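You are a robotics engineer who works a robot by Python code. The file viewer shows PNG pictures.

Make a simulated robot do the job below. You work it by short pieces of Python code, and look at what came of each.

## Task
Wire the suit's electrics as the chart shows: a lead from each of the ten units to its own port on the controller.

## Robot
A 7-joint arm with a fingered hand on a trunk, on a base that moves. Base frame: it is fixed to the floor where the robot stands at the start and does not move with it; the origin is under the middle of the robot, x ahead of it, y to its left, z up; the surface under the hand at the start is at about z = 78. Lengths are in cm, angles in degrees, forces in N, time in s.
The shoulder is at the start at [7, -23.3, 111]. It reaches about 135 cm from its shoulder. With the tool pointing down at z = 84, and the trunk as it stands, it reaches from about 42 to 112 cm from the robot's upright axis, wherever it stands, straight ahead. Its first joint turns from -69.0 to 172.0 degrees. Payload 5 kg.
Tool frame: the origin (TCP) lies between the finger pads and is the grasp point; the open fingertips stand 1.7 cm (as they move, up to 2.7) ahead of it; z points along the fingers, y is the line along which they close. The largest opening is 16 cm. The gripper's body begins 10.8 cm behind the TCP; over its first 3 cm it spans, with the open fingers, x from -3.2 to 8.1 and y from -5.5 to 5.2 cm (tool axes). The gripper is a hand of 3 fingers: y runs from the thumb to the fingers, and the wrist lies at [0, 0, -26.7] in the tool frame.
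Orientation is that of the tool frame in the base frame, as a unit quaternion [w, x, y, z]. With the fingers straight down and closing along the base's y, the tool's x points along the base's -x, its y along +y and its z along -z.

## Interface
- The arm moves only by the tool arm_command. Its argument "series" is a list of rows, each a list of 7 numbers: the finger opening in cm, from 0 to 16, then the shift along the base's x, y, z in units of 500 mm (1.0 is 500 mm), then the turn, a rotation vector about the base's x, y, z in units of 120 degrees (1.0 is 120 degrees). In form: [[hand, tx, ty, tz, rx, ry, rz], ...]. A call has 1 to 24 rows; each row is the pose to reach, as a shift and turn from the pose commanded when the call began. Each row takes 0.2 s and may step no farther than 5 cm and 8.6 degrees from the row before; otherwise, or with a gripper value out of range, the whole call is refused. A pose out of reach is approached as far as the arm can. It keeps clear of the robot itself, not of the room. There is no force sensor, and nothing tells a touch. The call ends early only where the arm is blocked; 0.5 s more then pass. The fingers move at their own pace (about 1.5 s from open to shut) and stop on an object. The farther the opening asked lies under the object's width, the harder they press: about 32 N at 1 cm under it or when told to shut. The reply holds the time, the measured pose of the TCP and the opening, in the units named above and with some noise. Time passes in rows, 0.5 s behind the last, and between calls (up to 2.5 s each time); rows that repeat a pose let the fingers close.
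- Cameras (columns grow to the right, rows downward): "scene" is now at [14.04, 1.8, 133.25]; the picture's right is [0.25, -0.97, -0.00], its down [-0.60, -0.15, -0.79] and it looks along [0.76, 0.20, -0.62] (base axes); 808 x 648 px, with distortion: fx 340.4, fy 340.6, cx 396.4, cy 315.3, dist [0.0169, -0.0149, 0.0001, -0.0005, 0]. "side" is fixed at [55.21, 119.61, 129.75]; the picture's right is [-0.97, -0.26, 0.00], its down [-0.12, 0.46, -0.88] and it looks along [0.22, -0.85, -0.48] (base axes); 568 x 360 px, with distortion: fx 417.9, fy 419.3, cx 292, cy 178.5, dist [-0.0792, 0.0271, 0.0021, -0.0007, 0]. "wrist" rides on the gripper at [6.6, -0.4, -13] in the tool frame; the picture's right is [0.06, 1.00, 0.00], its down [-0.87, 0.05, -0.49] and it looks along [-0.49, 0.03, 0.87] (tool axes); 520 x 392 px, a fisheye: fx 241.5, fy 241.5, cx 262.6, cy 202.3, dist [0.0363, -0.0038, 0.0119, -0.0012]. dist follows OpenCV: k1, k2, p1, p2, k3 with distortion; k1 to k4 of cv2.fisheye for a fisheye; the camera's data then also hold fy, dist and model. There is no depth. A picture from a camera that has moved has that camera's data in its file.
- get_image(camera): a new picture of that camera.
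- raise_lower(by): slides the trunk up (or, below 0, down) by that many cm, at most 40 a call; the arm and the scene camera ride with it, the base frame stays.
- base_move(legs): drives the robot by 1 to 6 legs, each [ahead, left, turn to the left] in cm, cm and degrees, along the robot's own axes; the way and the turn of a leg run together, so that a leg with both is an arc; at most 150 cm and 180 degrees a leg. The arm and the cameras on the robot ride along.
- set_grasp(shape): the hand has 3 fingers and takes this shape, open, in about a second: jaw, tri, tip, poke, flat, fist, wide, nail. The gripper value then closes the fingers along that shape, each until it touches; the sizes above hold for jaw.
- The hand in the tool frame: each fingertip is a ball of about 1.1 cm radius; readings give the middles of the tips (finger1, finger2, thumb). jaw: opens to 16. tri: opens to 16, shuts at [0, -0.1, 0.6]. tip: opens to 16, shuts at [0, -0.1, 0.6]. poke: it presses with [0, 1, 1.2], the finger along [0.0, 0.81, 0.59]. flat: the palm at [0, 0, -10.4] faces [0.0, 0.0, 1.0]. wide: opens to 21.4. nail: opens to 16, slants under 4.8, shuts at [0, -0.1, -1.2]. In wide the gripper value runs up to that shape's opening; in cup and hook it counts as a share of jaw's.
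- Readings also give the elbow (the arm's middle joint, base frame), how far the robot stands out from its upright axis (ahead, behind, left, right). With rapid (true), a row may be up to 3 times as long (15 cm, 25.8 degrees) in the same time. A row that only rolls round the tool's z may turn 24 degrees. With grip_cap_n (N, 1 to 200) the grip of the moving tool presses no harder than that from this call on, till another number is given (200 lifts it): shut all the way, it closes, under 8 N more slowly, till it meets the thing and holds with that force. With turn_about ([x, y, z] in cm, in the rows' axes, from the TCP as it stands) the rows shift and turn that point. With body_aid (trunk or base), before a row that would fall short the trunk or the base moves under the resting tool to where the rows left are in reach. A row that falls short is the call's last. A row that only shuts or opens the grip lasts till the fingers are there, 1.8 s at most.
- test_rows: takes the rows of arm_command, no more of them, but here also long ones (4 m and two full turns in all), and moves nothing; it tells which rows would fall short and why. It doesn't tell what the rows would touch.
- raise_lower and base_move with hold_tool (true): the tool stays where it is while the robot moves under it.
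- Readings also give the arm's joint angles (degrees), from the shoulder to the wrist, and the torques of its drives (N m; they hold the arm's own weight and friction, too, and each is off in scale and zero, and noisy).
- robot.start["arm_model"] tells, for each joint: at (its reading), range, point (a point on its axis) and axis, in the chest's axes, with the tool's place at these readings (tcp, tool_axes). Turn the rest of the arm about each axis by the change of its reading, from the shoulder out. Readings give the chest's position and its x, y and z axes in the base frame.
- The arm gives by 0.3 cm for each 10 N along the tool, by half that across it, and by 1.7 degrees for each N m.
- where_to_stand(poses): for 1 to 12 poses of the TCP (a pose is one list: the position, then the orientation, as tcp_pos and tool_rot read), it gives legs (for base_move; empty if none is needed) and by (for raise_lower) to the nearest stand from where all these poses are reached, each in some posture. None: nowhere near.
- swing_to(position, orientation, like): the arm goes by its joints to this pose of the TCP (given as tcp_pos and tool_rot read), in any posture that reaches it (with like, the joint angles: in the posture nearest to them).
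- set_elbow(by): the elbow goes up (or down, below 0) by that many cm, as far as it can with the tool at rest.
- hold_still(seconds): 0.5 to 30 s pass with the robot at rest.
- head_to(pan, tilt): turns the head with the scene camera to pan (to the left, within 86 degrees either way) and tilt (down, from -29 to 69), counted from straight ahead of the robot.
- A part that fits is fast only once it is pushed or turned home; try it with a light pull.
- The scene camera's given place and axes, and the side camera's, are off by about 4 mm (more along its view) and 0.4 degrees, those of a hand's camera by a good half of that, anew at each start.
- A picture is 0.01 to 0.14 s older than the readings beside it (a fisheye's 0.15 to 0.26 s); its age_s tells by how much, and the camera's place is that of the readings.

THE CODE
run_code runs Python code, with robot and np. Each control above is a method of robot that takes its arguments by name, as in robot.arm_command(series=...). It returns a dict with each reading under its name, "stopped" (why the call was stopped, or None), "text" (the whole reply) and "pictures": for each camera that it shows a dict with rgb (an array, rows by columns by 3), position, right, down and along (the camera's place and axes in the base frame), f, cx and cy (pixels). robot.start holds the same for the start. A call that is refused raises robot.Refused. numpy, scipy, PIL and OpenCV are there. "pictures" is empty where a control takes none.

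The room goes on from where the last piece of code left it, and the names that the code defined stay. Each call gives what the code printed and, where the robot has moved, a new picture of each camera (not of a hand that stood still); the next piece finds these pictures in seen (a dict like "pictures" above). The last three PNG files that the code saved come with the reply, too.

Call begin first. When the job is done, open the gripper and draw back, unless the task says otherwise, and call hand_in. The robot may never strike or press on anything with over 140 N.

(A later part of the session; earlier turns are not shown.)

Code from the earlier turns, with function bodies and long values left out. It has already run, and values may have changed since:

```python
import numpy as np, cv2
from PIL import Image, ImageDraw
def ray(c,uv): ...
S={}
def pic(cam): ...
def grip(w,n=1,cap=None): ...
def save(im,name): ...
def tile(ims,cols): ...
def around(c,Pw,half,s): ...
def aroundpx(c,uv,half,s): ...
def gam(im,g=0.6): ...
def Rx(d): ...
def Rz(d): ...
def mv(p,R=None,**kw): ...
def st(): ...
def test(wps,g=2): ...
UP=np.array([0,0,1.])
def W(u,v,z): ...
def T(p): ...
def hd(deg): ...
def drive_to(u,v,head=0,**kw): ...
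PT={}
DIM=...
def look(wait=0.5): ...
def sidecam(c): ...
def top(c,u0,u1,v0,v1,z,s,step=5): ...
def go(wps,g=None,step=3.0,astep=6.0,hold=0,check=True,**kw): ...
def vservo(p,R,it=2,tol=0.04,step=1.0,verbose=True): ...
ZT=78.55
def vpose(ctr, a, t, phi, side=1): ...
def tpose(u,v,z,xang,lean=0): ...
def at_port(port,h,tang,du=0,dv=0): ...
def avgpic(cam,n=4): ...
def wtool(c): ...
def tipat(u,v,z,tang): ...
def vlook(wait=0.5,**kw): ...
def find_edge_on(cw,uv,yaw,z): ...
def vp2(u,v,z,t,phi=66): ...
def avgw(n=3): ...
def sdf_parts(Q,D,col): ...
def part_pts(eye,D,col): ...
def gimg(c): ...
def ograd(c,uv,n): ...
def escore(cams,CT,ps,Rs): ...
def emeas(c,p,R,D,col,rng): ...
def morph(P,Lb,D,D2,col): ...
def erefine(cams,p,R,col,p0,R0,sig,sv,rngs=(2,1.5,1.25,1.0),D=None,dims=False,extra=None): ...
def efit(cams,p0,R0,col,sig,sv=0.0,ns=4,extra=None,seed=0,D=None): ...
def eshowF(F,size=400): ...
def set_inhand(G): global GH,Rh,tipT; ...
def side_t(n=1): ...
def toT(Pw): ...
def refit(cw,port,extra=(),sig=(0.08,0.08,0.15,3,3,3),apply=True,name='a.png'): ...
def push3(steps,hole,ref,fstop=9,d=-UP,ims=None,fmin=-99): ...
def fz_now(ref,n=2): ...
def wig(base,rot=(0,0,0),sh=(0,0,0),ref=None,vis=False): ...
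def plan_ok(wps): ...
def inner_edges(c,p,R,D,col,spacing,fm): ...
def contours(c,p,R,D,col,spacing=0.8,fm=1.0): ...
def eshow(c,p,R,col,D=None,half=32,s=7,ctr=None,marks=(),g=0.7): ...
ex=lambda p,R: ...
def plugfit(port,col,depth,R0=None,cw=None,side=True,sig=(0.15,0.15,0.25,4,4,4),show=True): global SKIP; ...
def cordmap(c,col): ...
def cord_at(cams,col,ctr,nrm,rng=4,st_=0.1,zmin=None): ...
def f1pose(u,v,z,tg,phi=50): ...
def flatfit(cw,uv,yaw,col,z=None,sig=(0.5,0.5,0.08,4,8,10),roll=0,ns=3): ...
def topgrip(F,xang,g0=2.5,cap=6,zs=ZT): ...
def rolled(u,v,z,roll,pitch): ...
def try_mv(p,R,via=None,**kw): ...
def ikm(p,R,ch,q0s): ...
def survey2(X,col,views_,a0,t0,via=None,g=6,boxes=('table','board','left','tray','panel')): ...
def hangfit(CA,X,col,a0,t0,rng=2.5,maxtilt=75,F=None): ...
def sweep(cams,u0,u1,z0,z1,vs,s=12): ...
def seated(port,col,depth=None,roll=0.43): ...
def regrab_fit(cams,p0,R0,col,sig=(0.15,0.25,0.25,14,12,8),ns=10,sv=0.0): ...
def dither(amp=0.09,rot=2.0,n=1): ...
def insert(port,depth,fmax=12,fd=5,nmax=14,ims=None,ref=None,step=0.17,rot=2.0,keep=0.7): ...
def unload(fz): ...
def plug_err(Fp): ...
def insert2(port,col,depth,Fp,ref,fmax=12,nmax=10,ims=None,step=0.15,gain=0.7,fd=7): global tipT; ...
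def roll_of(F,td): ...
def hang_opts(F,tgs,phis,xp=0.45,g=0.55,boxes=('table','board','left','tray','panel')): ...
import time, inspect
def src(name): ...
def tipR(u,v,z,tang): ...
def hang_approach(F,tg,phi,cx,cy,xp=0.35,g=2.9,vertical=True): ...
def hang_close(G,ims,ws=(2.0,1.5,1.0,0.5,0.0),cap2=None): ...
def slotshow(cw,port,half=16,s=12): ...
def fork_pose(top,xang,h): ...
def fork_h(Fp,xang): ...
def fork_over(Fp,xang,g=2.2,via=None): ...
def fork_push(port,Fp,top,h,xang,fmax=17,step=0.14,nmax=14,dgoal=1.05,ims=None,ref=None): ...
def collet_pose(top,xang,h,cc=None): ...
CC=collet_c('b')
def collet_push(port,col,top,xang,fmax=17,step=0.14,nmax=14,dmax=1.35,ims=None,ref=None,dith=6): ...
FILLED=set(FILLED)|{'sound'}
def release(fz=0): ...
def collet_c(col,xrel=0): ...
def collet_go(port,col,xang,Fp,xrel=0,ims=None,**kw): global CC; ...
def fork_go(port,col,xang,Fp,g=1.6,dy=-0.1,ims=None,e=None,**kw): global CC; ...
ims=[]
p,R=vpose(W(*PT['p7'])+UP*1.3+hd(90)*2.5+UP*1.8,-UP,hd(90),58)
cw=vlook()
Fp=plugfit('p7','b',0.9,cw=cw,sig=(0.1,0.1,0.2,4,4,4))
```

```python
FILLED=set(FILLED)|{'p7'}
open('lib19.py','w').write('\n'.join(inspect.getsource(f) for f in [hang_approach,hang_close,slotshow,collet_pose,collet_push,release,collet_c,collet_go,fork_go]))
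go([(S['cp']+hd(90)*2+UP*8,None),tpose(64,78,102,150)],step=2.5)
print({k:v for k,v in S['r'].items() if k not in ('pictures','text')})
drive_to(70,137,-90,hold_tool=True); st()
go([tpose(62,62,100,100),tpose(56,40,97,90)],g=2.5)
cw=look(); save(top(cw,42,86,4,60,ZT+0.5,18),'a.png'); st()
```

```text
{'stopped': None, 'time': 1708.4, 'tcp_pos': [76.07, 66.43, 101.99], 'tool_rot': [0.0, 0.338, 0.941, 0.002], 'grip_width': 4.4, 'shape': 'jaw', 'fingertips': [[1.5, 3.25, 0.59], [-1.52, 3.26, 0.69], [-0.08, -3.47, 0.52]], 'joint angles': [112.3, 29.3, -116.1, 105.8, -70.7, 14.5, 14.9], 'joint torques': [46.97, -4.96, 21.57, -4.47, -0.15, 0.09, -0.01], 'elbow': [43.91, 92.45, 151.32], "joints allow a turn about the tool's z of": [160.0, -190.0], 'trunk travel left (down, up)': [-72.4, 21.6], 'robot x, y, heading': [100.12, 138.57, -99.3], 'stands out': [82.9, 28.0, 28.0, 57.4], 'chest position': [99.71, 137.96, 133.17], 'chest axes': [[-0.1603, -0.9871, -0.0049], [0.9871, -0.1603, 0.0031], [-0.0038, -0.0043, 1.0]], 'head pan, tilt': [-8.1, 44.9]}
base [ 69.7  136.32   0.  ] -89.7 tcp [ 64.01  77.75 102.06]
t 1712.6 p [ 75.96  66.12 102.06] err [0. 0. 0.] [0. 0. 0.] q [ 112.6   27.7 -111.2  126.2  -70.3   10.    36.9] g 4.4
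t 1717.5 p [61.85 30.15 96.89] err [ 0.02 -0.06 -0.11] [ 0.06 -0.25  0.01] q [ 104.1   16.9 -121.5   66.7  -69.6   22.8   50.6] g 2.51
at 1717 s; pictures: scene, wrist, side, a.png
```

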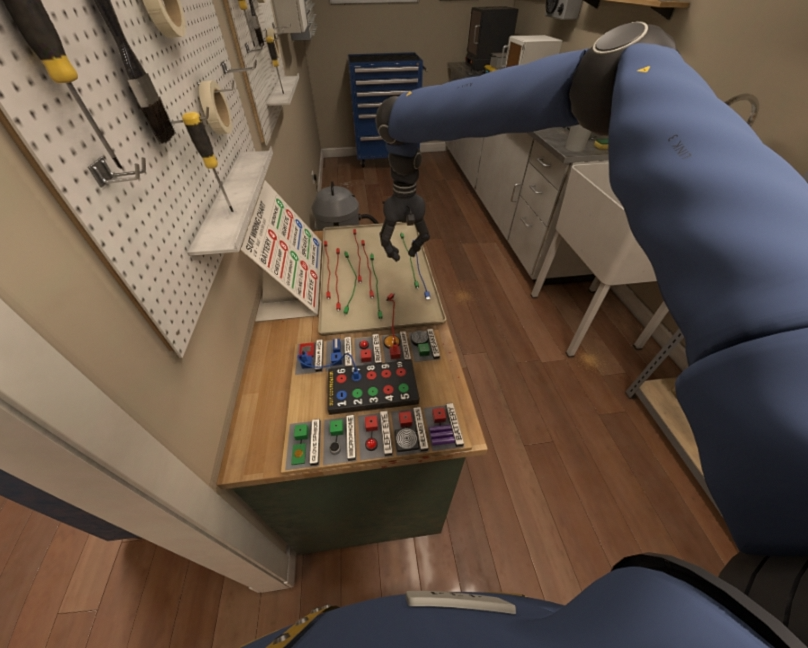

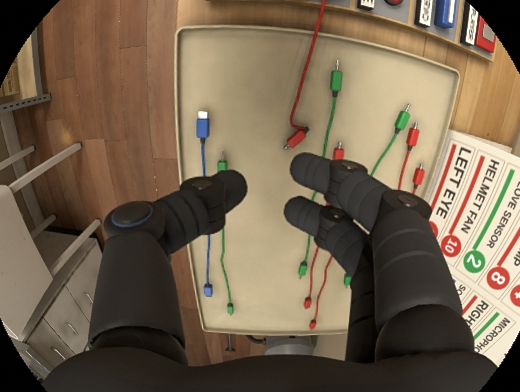

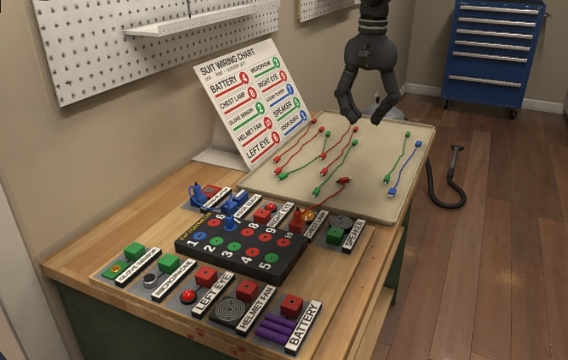

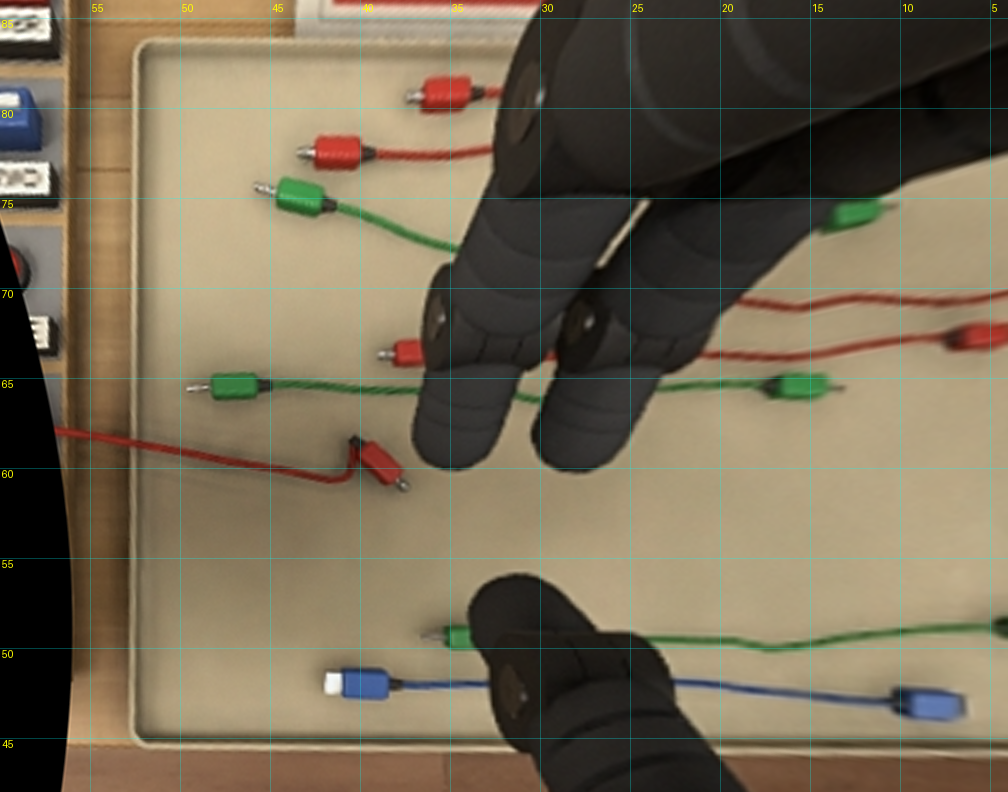

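```python
go([tpose(60,41,92,160),tpose(60.2,39.2,84.5,225)],g=4.5,step=2.5)
cw=look(0.8); st()
F=flatfit(cw,(60.3,39.0),225,'r',sig=(0.6,0.6,0.08,4,10,15),ns=4)
save(tile([eshowF(F,400)[0],top(cw,55,66,34,45,ZT+0.6,36)],2),'a.png')
print(test([tpose(60.3,39,79.5,225),tpose(55,48,88,200),tpose(41,66,84,180),tpose(41,66,73,180),vp2(41,66,71,180,58),vp2(36,70,74,148,55),vp2(36,62,74,212,55)],1))
```

```text
t 1723.4 p [65.94 28.71 84.26] err [ 0.1  -0.02 -0.24] [-0.11 -0.03 -0.12] q [  97.3   10.8 -127.3   61.1  -60.6   22.7  -80.6] g 4.52
 flat [60.28 39.19 79.13] yaw -133.0 pitch -2.5 [145] rms 0.16 115.8
every row is in reach
fingertips at the last pose, as now bent (base frame): [[43.4, 57.6, 73.0], [45.7, 58.5, 74.7], [47.1, 51.8, 74.0]]
at 1723 s; pictures: scene, wrist, side, a.png
```

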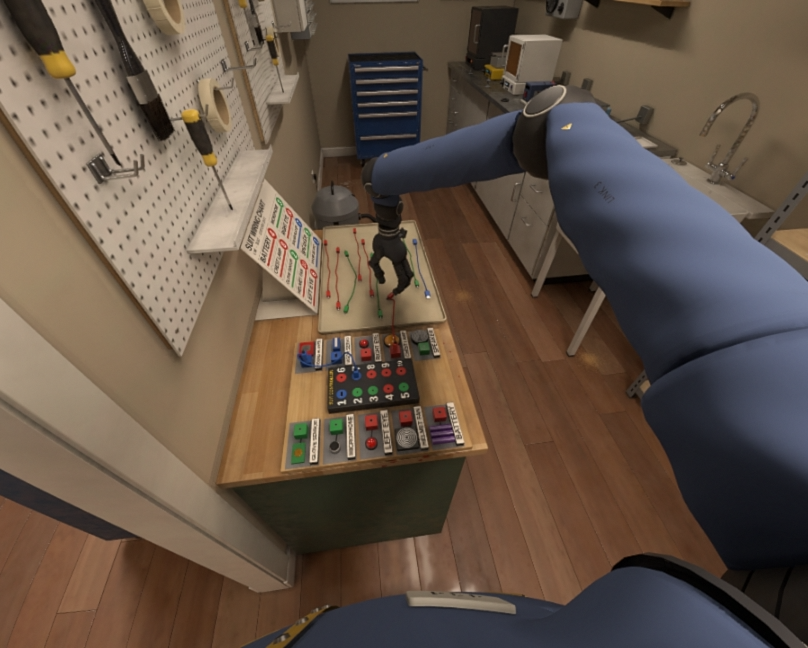

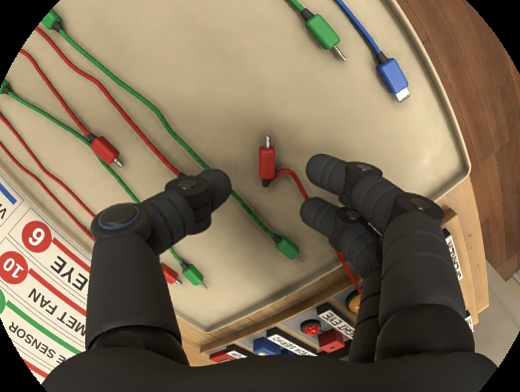

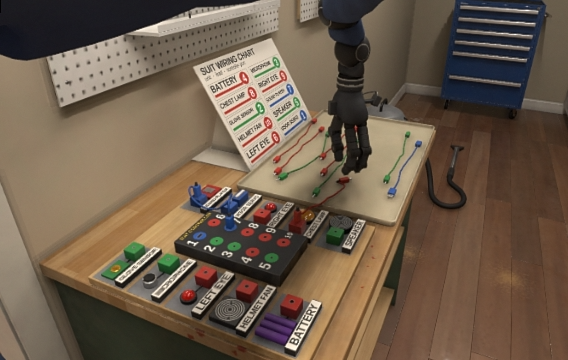

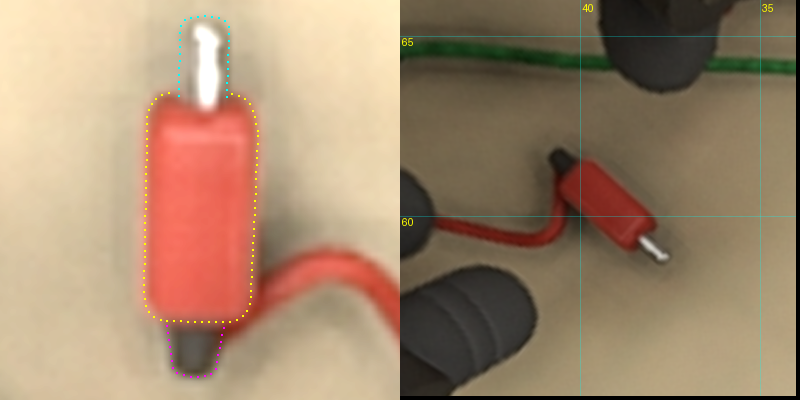

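```python
go([tpose(60.2,39.2,88,170),tpose(60.2,39.2,88,110),tpose(60.2,39.2,84.5,47)],g=3.5,step=2.5)
cw=look(0.8); F=flatfit(cw,T(F['p'])[:2],F['yaw'],'r',sig=(0.3,0.3,0.06,4,6,6),ns=3)
cw=topgrip(F,F['yaw']+180,g0=2.2)
save(gam(aroundpx(cw,(271,185),50,6),0.7),'a.png')
```

```text
flat [60.25 38.99 79.16] yaw -133.1 pitch 0.0 [151] rms 0.16 119.6
 topgrip touch True z 80.15 [ 1.47  1.55 -1.58] [ 1.66  1.56 -1.72]
at 1743 s; pictures: scene, wrist, side, a.png
```

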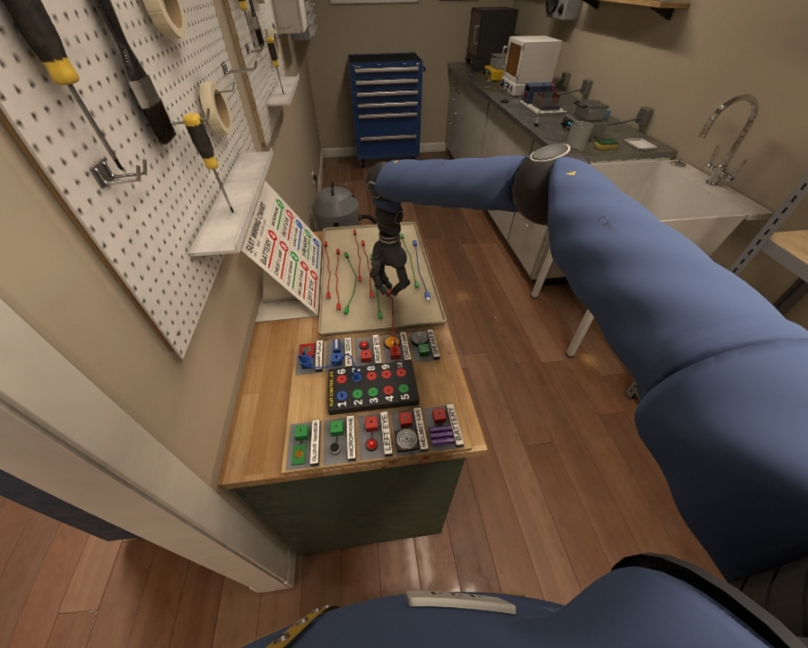

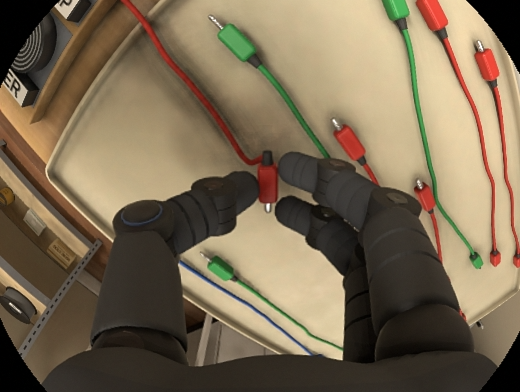

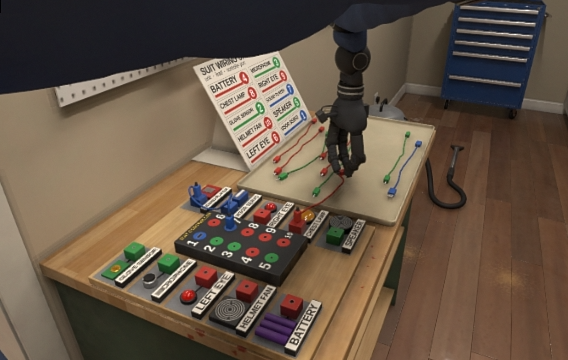

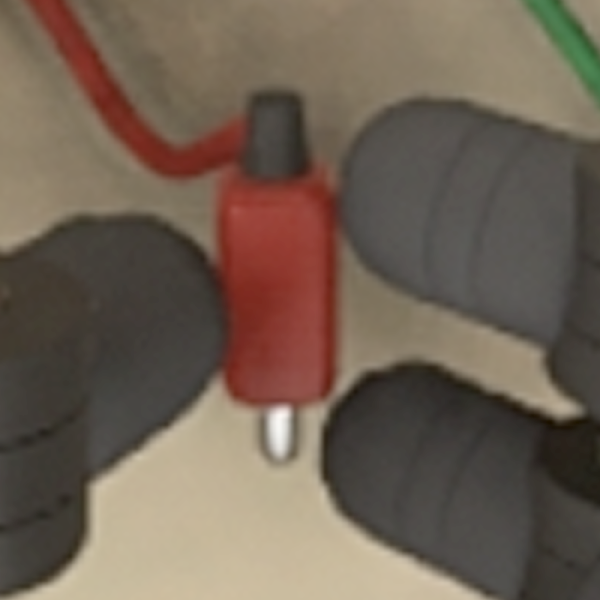

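```python
go([tpose(58,41,87,47),tpose(51,44,89,30),tpose(43,52,89,10),tpose(39,66.5,88,0),tpose(40.3,66.5,79,0),tpose(40.8,66.5,75.3,0)],step=1.8,astep=5)
cw=look(); print(S['tips'][:,1]); st()
cd=sidecam(pic('side')); save(tile([Image.fromarray(cd['rgb'][150:330,260:440]).resize((540,540),Image.BICUBIC)],1),'a.png')
```

```text
[ 1.66  1.56 -1.72]
t 1751.1 p [51.36 58.8  75.25] err [ 0.14 -0.05 -0.05] [ 0.01  0.11 -0.02] q [  89.    45.1 -117.1  104.1  -63.2   -7.7  147.8] g 1.19
at 1751 s; pictures: scene, wrist, side, a.png
```

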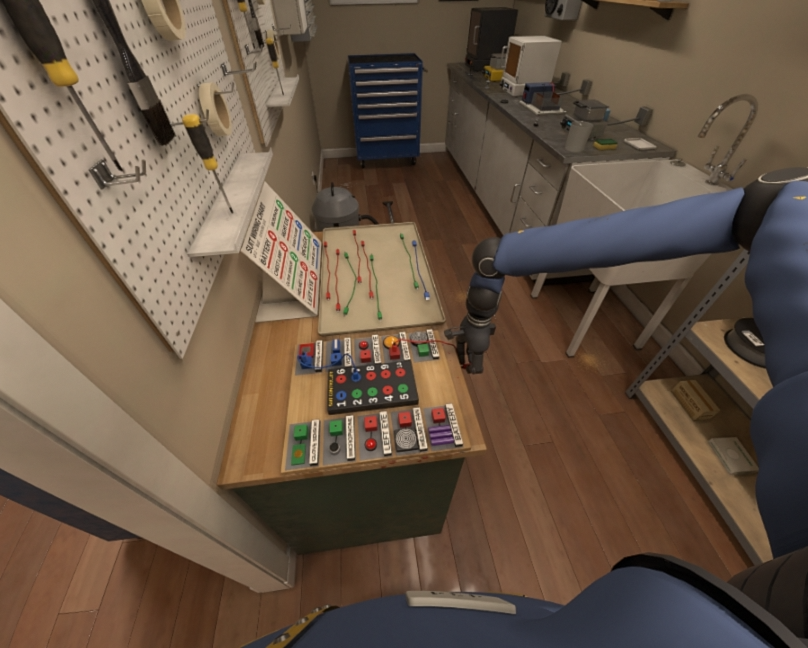

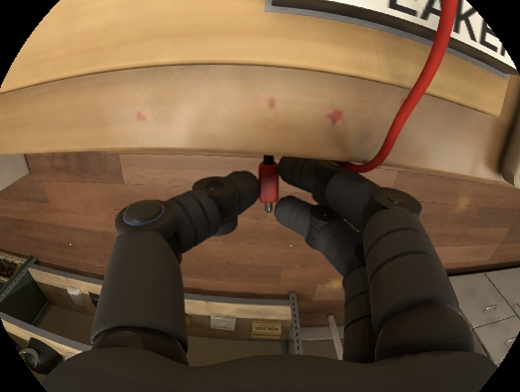

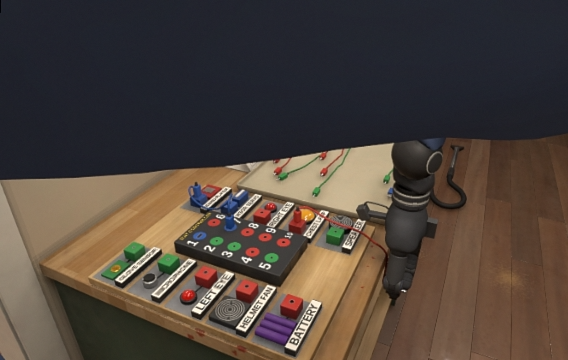

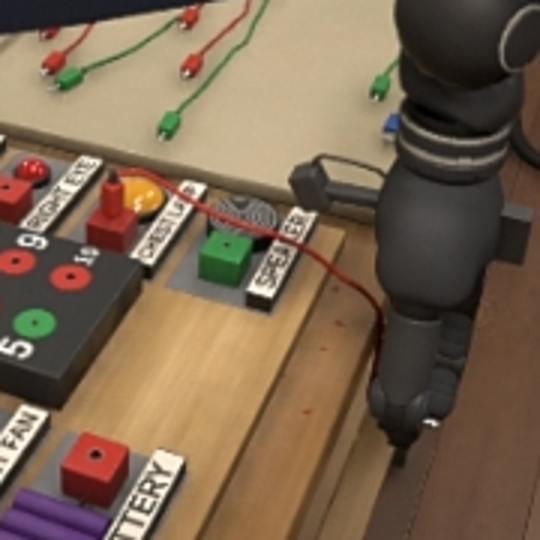

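```python
go([tpose(40.8,63.5,73.3,0)],step=1.0)
cw=look(); ims=[cw['rgb']]
grip(1.6,1,cap=5); grip(4,3); cw=look(1.0); ims.append(cw['rgb'])
go([tpose(35,63.5,74,0),tpose(33,63.5,84,0),tpose(32,63,86,90),tpose(32,62,84,180)],step=2.5,g=5)
p,R=vp2(35,61.5,75,180,55); mv(p,R,g=7); cw=look(1.0); ims.append(cw['rgb'])
save(tile(ims,3),'a.png')
```

```text
at 1768 s; pictures: scene, wrist, side, a.png
```

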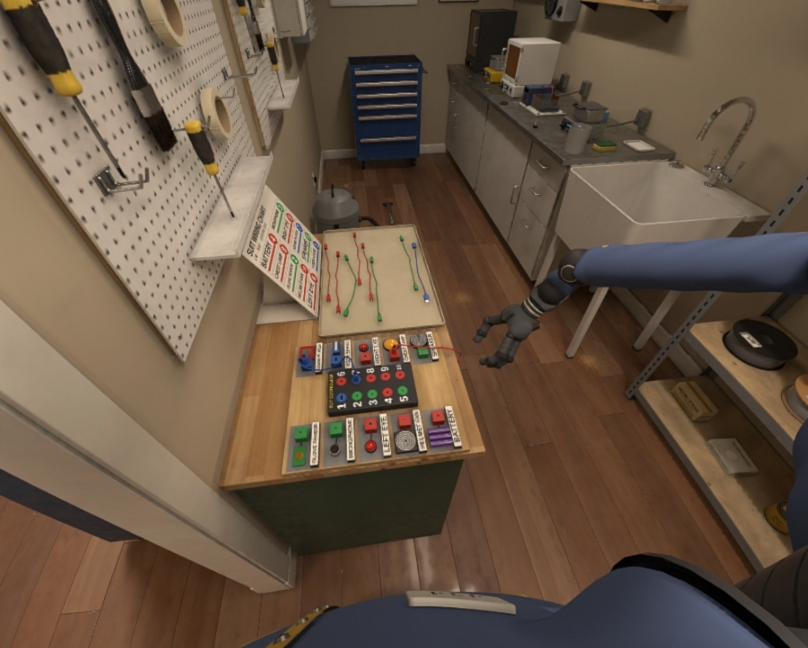

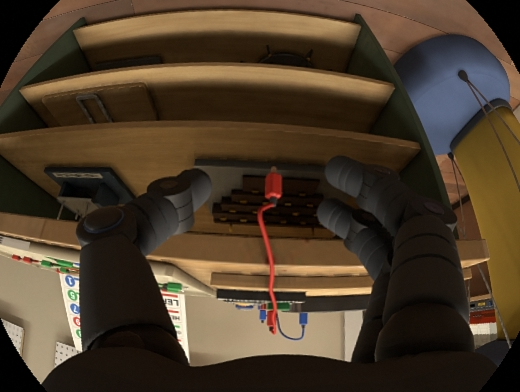

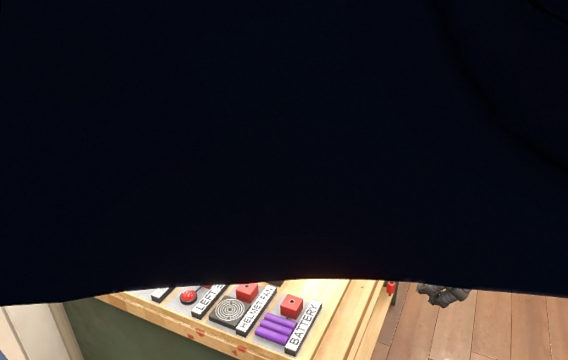

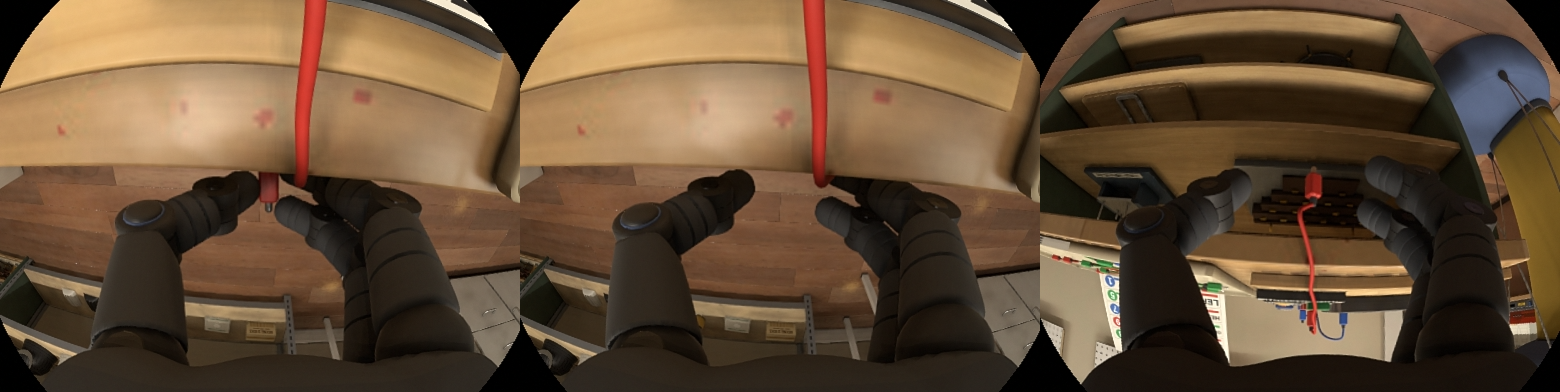

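```python
def on_u(c,uv,u0):
    r=T(ray(c,uv)[0]); o=T(c['position']); return W(*(o+r*(u0-o[0])/r[0]))
def on_v(c,uv,v0):
    r=T(ray(c,uv)[0]); o=T(c['position']); return W(*(o+r*(v0-o[1])/r[1]))
FRONTV=[(150,55,(-5,4,2.5)),(180,55,(-5.5,0,2.5)),(210,55,(-5,-4,2.5))]
X=on_u(cw,(273,187),42.6); print(T(X))
F=survey2(X,'r',FRONTV,-UP,hd(180),g=7)
hang_opts(F,[160,170,180,190,200],[55,62,68])
```

```text
[42.6  62.31 70.51]
 plug [42.02 62.35 70.83] a [ 0.01 -0.01 -1.  ] w [-0.84  0.54 -0.01] [138, 158, 139] rms 0.26 sd [0.06 0.04 0.04 1.19 0.29 0.36] [362, 357, 357, 357, 352]
160 roll -78 [(55, 0.2, -0.02, 0.14), (62, -0.17, 0.0, 0.19), (68, -0.49, 0.04, 0.22)]
170 roll -68 [(55, 0.8, 0.0, 0.24), (62, 0.48, 0.04, 0.31), (68, 0.12, 0.08, 0.34)]
180 roll -58 [(55, 1.33, 0.02, 0.36), (62, 1.04, 0.06, 0.39), (68, 0.77, 0.08, 0.43)]
190 roll -48 [(55, 1.87, 0.0, 0.4), (62, 1.62, 0.02, 0.44), (68, 1.4, 0.02, 0.48)]
200 roll -38 [(55, 1.53, -0.02, 0.38), (62, 1.15, -0.04, 0.43), (68, 0.82, -0.06, 0.46)]
at 1775 s; pictures: scene, wrist, side, a.png
```

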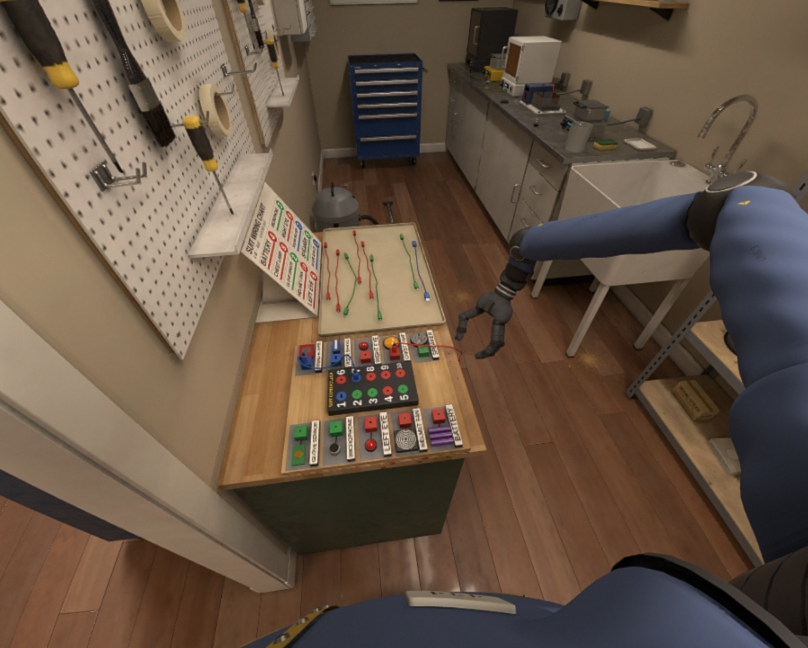

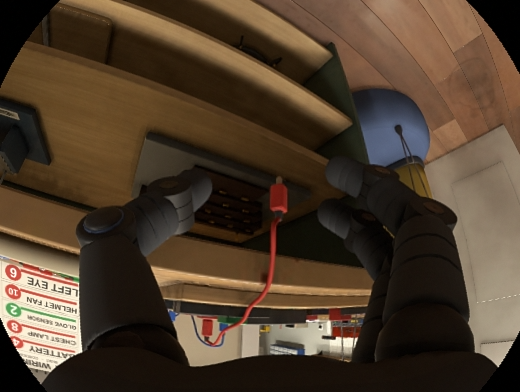

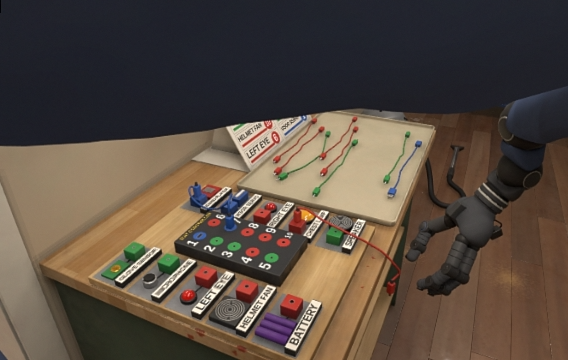

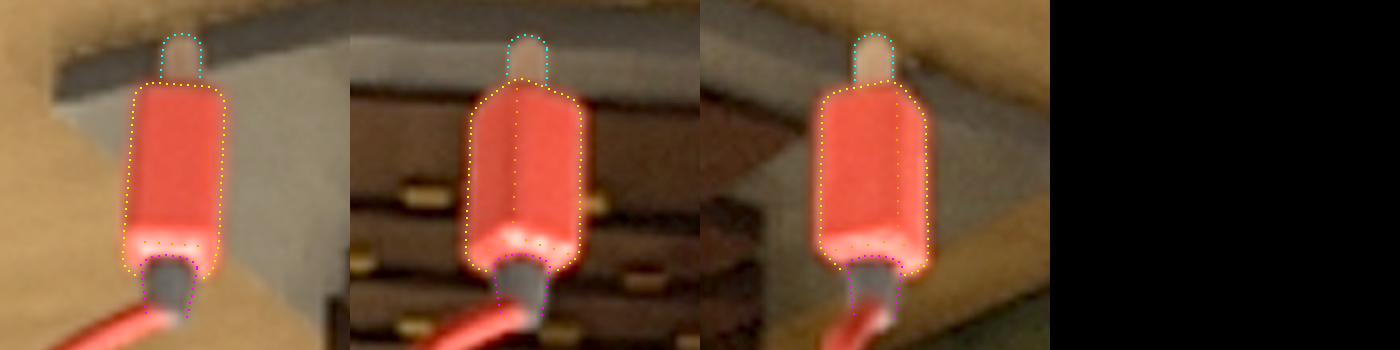

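```python
G,ims=hang_approach(F,193,64,0.02,0.42,xp=0.38,g=2.8)
G=hang_close(G,ims,ws=(1.7,1.2,0.7,0.0),cap2=8)
```

```text
refit [41.94 62.18 70.92] [ 0.01 -0.   -1.  ] [-0.84  0.54 -0.01] [169, 140, 159, 140] 0.26
 in hand [0.09 0.51 0.96] a [ 0.42 -0.    0.91] w [ 0.24  0.97 -0.11] [172] rms 0.25 [(np.float64(90.9), 0.0, 0.0), (np.float64(90.8), 0.0, 0.1), (np.float64(90.8), 0.0, 0.1)]
 want [0.18 0.42 0.88]
1.7 [ 1.89  1.9  -1.96]
1.2 [ 1.58  1.72 -1.52]
0.7 [ 1.38  1.55 -1.43]
0.0 [ 1.38  1.55 -1.43]
[ 1.21  1.5  -1.35]
 in hand [0.1  0.55 0.91] a [0.34 0.05 0.94] w [ 0.33  0.93 -0.17] [93] rms 0.22 [(np.float64(65.9), 0.0, 0.0), (np.float64(65.4), 0.03, 0.8), (np.float64(65.2), 0.01, 0.4), (np.float64(64.6), 0.03, 0.5), (np.float64(64.6), 0.02, 0.3)]
at 1789 s; pictures: scene, wrist, side, a.png
```

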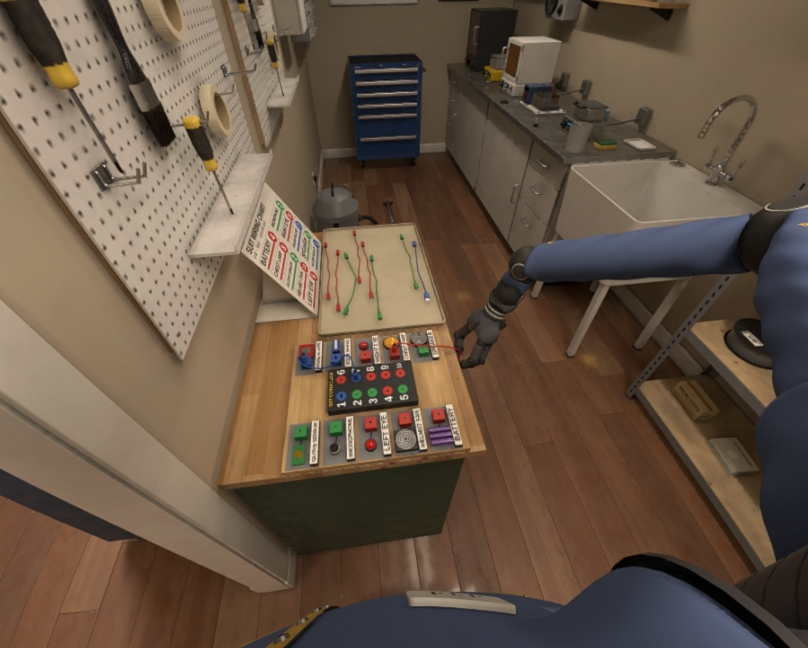

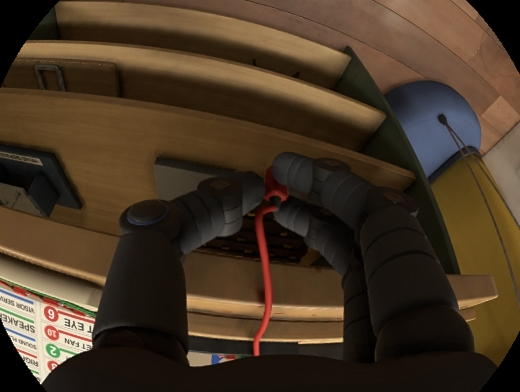

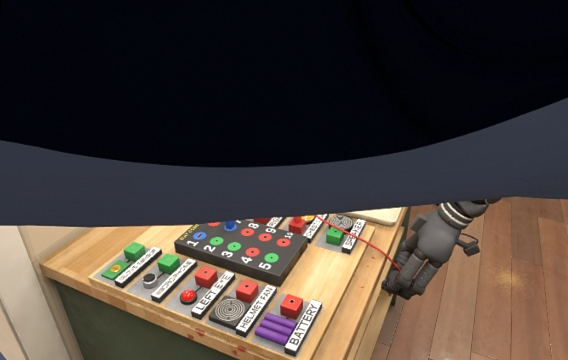

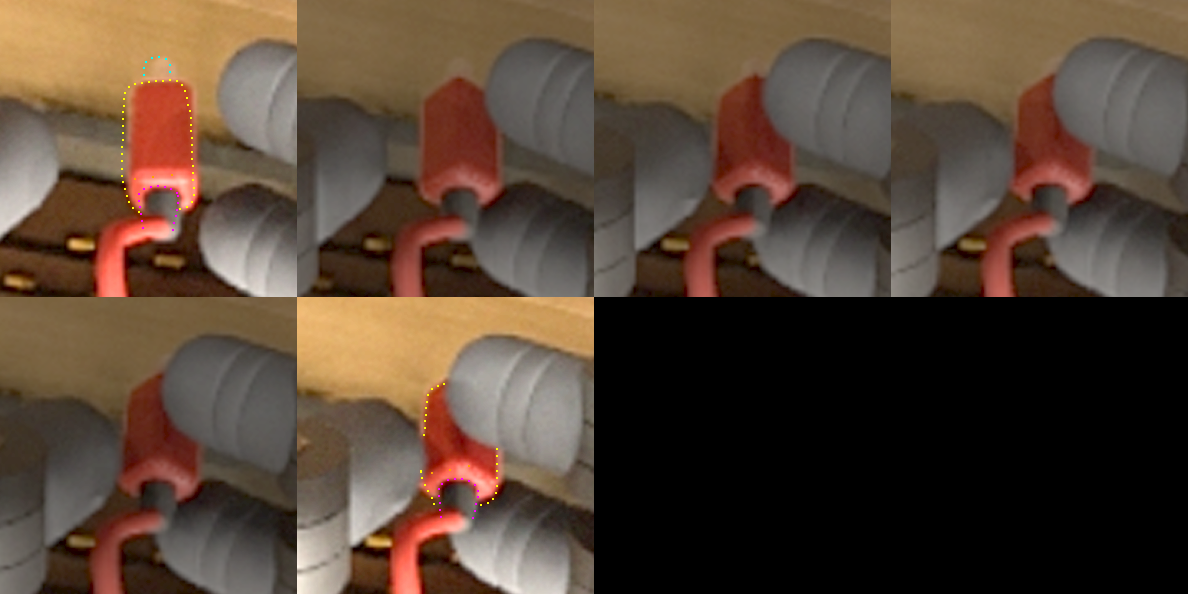

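```python
def inhand(G,rolls=(0,22,45,67),sig=(0.15,0.2,0.2,10,8,8),side=False):
    cw=vlook() if side else look(); cams=[wtool(cw)]+([side_t()] if side else []); out=[]
    for ro in (rolls if G['col']!='b' else (0,-12,12)):
        out.append(efit(cams,G['p'],G['R']@Rx(ro),G['col'],sig,ns=2,sv=[0,0.04][:len(cams)]))
    out.sort(key=lambda F:-F['score']); G=out[0]; print(' in hand',G['p'],'a',G['R'][:,0],'w',G['R'][:,1],G['n'],[round(F['score']) for F in out],S['tips'][:,1]); set_inhand(G); return G
grip(0,2,cap=10); p0=S['cp'].copy()
go([(p0+hd(180)*1.2+UP*3,None),(p0+hd(180)*1.8+UP*10,None),(p0+UP*17,None)],step=1.8)
G=inhand(G)
go([tipat(49,56,93,190),tipat(58,53,93,185),tipat(66,55,91,180),tipat(68,63,88,180),at_port('p8',3.0,180)],step=1.8,astep=4)
cw=vlook(); print(cw['nl']); G=inhand(G,rolls=(0,-15,15),side=True); st()
G=refit(cw,'p8')
```

```text
in hand [0.17 0.56 0.95] a [0.39 0.03 0.92] w [-0.51  0.84  0.18] [86] [65, 65, 63, 61] [ 0.98  1.5  -1.18]
 tipT [1.03 0.63 3.  ] axis [0.39 0.03 0.92] t [ 0.92 -0.01 -0.38]
50
 in hand [0.16 0.56 1.07] a [0.42 0.04 0.91] w [-0.57  0.79  0.23] [87, 4] [68, 66, 61] [ 0.98  1.5  -1.18]
 tipT [1.08 0.64 3.08] axis [0.42 0.04 0.91] t [ 0.91 -0.02 -0.42]
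t 1801.3 p [79.79 58.82 88.63] err [ 0.12  0.   -0.04] [-0.01  0.04  0.3 ] q [  88.7   37.5 -106.4  116.3  -52.3   -5.4  -14.6] g 0.69
 fit [0.16 0.56 1.09] [0.43 0.04 0.9 ] [85, 7] rms 0.26 [0.04 0.01 0.08 2.28 0.93 0.74] [(np.float64(68.7), 0.0, 0.0), (np.float64(68.6), 0.01, 0.1)] dv [ 0.01 -0.    0.  ]
 tipT [1.1  0.65 3.09] axis [0.43 0.04 0.9 ] t [ 0.9  -0.02 -0.43]
at 1801 s; pictures: scene, wrist, side, a.png
```

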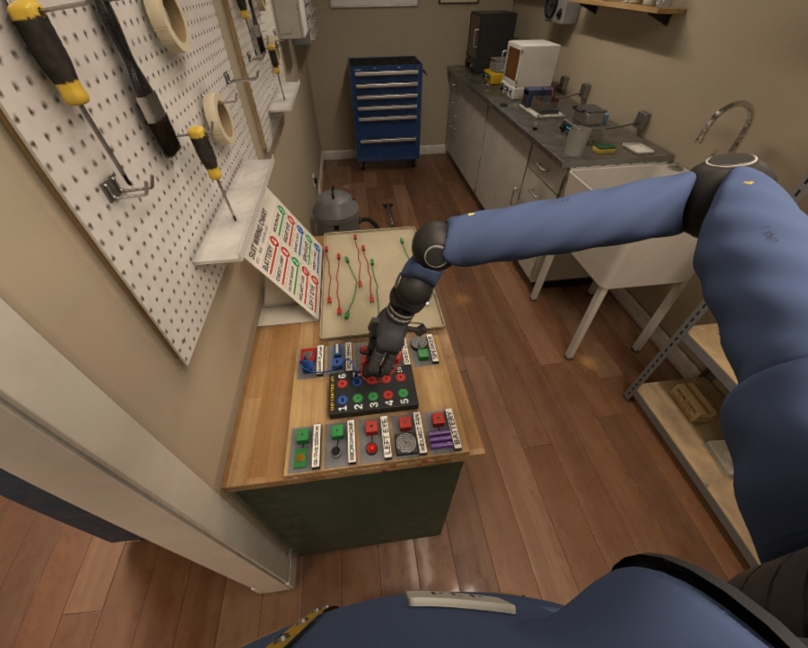

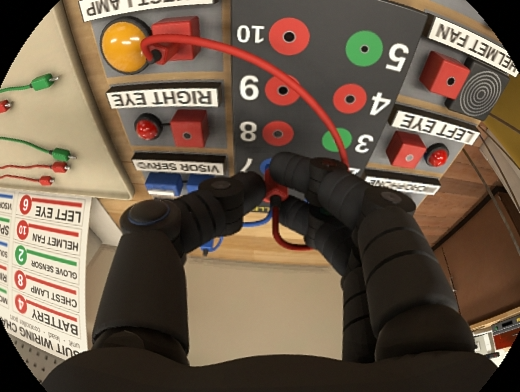

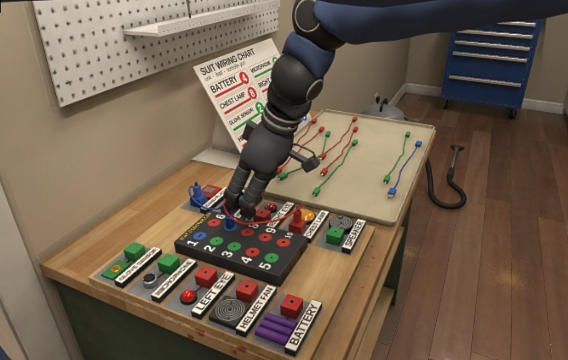

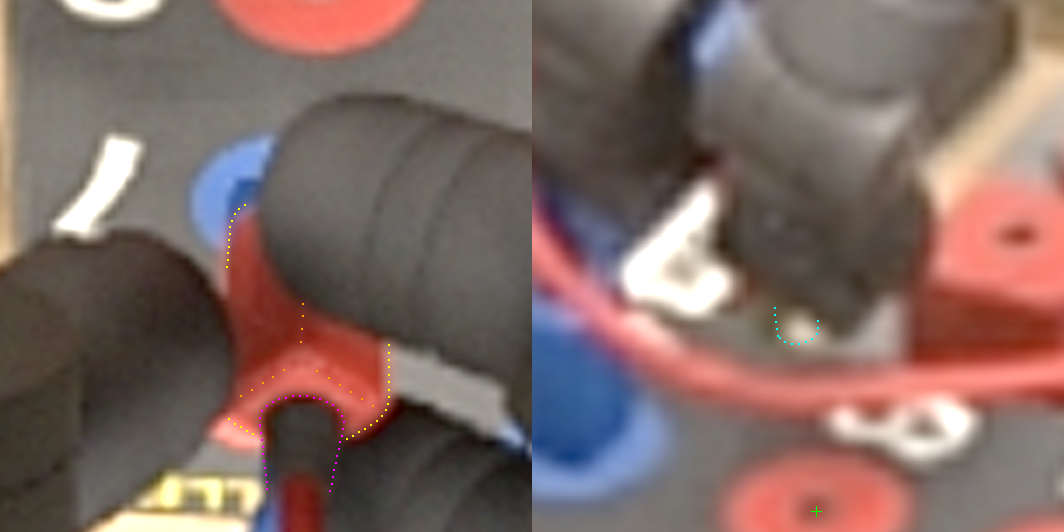

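```python
def approach(port,tang,hs=(1.3,0.5)):
    for h in hs:
        cw=vservo(*at_port(port,h,tang),it=1,verbose=False); G=refit(cw,port,sig=(0.08,0.08,0.1,4,3,3),name='b.png')
    return vservo(*at_port(port,0.15,tang),it=2)
cw=approach('p8',180); ims=[]
log=insert('p8',0.75,fmax=9,fd=4,nmax=8,ims=ims,step=0.15,rot=0)
ref=S['ref']
Fp=plugfit('p8','r',max(log[-1][0],0),R0=S['vR']@GH['R'],cw=S['cw']); ims+=eshowF(Fp,288)
save(tile(ims,5),'a.png')
```

```text
fit [0.08 0.57 1.15] [0.39 0.03 0.92] [77, 9] rms 0.26 [0.04 0.01 0.06 2.66 0.97 0.78] [(np.float64(61.4), 0.0, 0.0), (np.float64(61.4), 0.0, 0.3)] dv [-0.01  0.01  0.  ]
 tipT [0.94 0.64 3.2 ] axis [0.39 0.03 0.92] t [ 0.92 -0.01 -0.39]
 fit [0.   0.55 1.23] [0.36 0.02 0.93] [84, 9] rms 0.26 [0.03 0.01 0.06 2.57 1.14 0.79] [(np.float64(63.5), 0.0, 0.0), (np.float64(63.0), 0.01, 0.1)] dv [-0.01  0.01  0.01]
 tipT [0.81 0.61 3.3 ] axis [0.36 0.02 0.93] t [ 0.93 -0.01 -0.36]
  vservo [-0.   -0.   -0.08] [ 0.05  0.26 -0.13] 44
  vservo [-0.02 -0.09  0.05] [ 0.05  0.22 -0.12] 42
  vservo [0.17 0.02 0.01] [ 0.03  0.28 -0.12] 40
  d -0.04 F -0.7 [-0.13 -0.02] [ 0.98  1.5  -1.18]
  d 0.06 F 1.2 [-0.11 -0.04] [ 0.98  1.5  -1.11]
  d 0.18 F 2.0 [-0.06  0.04] [ 0.93  1.63 -1.11]
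  d 0.28 F 2.3 [-0.01  0.03] [ 0.93  1.51 -1.11]
  d 0.41 F 4.1 [ 0.01 -0.06] [ 0.93  1.51 -1.11]
  d 0.53 F 5.0 [-0.02 -0.03] [ 0.93  1.51 -1.11]
  d 0.65 F 5.4 [0.02 0.02] [ 0.76  1.51 -1.11]
  d 0.78 F 7.3 [0. 0.] [ 0.76  1.51 -1.08]
  depth 0.50 axis [-0.06  0.04 -1.  ] n [ 0.8  -0.59 -0.07] [71, 8] sdz 0.06
at 1827 s; pictures: scene, wrist, side, b.png, a.png
```

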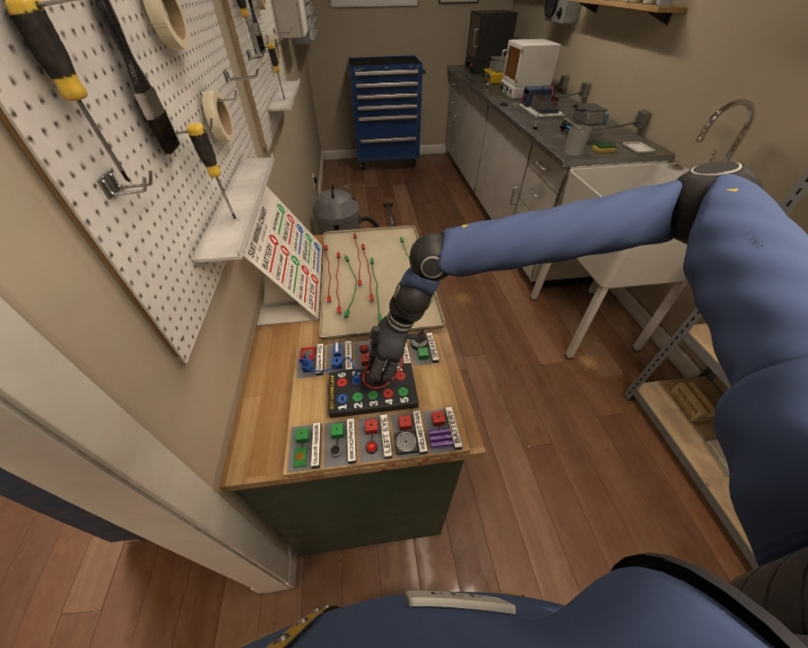

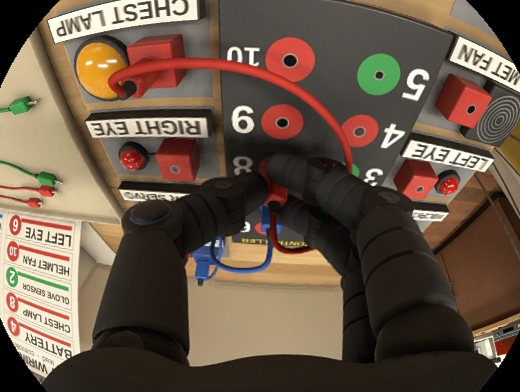

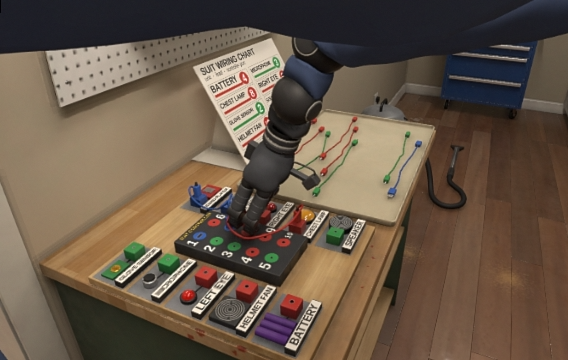

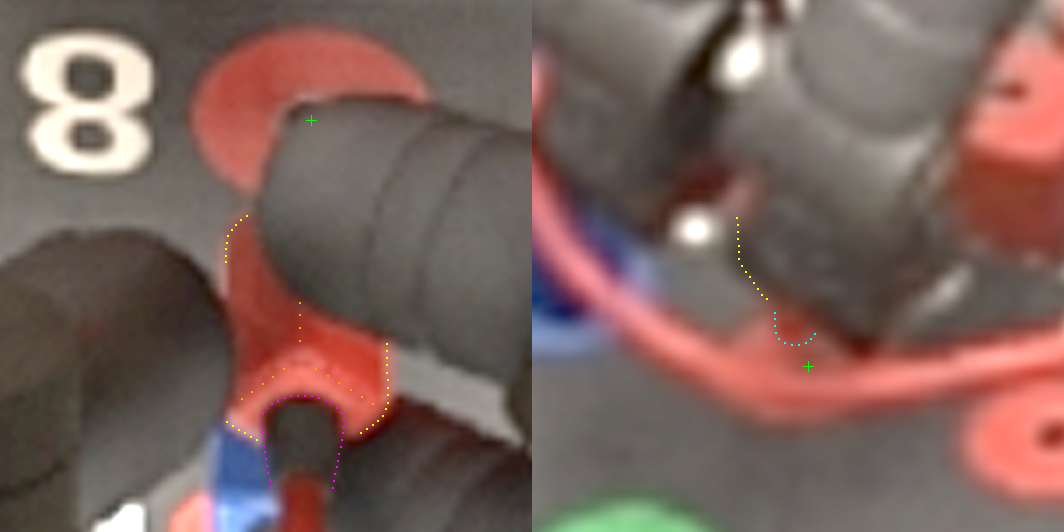

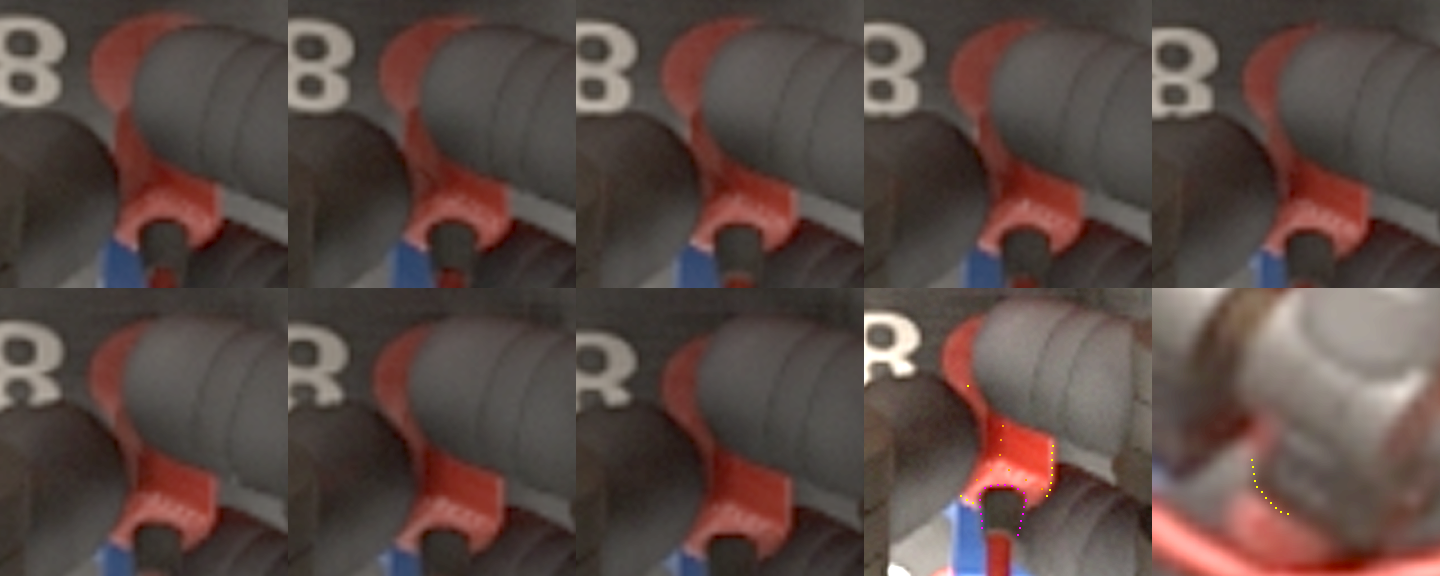

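```python
unload(4); hole=W(*PT['p8'])
def spin(deg,piv):
    Q=Rz(deg); mv(piv+Q@(S['cp']-piv),Q@S['cR'],astep=3)
ims=[]
for k in range(2):
    spin(14,hole+S['off']); cw=vlook(); cd=sidecam(avgpic('side',4)[0]); print(S['tips'][:,1],fz_now(ref,1))
    ims+=[gam(around(cd,hole+UP*0.8,16,13),0.6),gam(aroundpx(avgw(2),(271,182),32,6.5),0.6)]
save(tile(ims,2),'a.png')
```

```text
[ 0.76  1.56 -1.02] 2.187699723155046
[ 0.84  1.56 -1.  ] 0.7106208553848494
at 1834 s; pictures: scene, wrist, side, a.png
```

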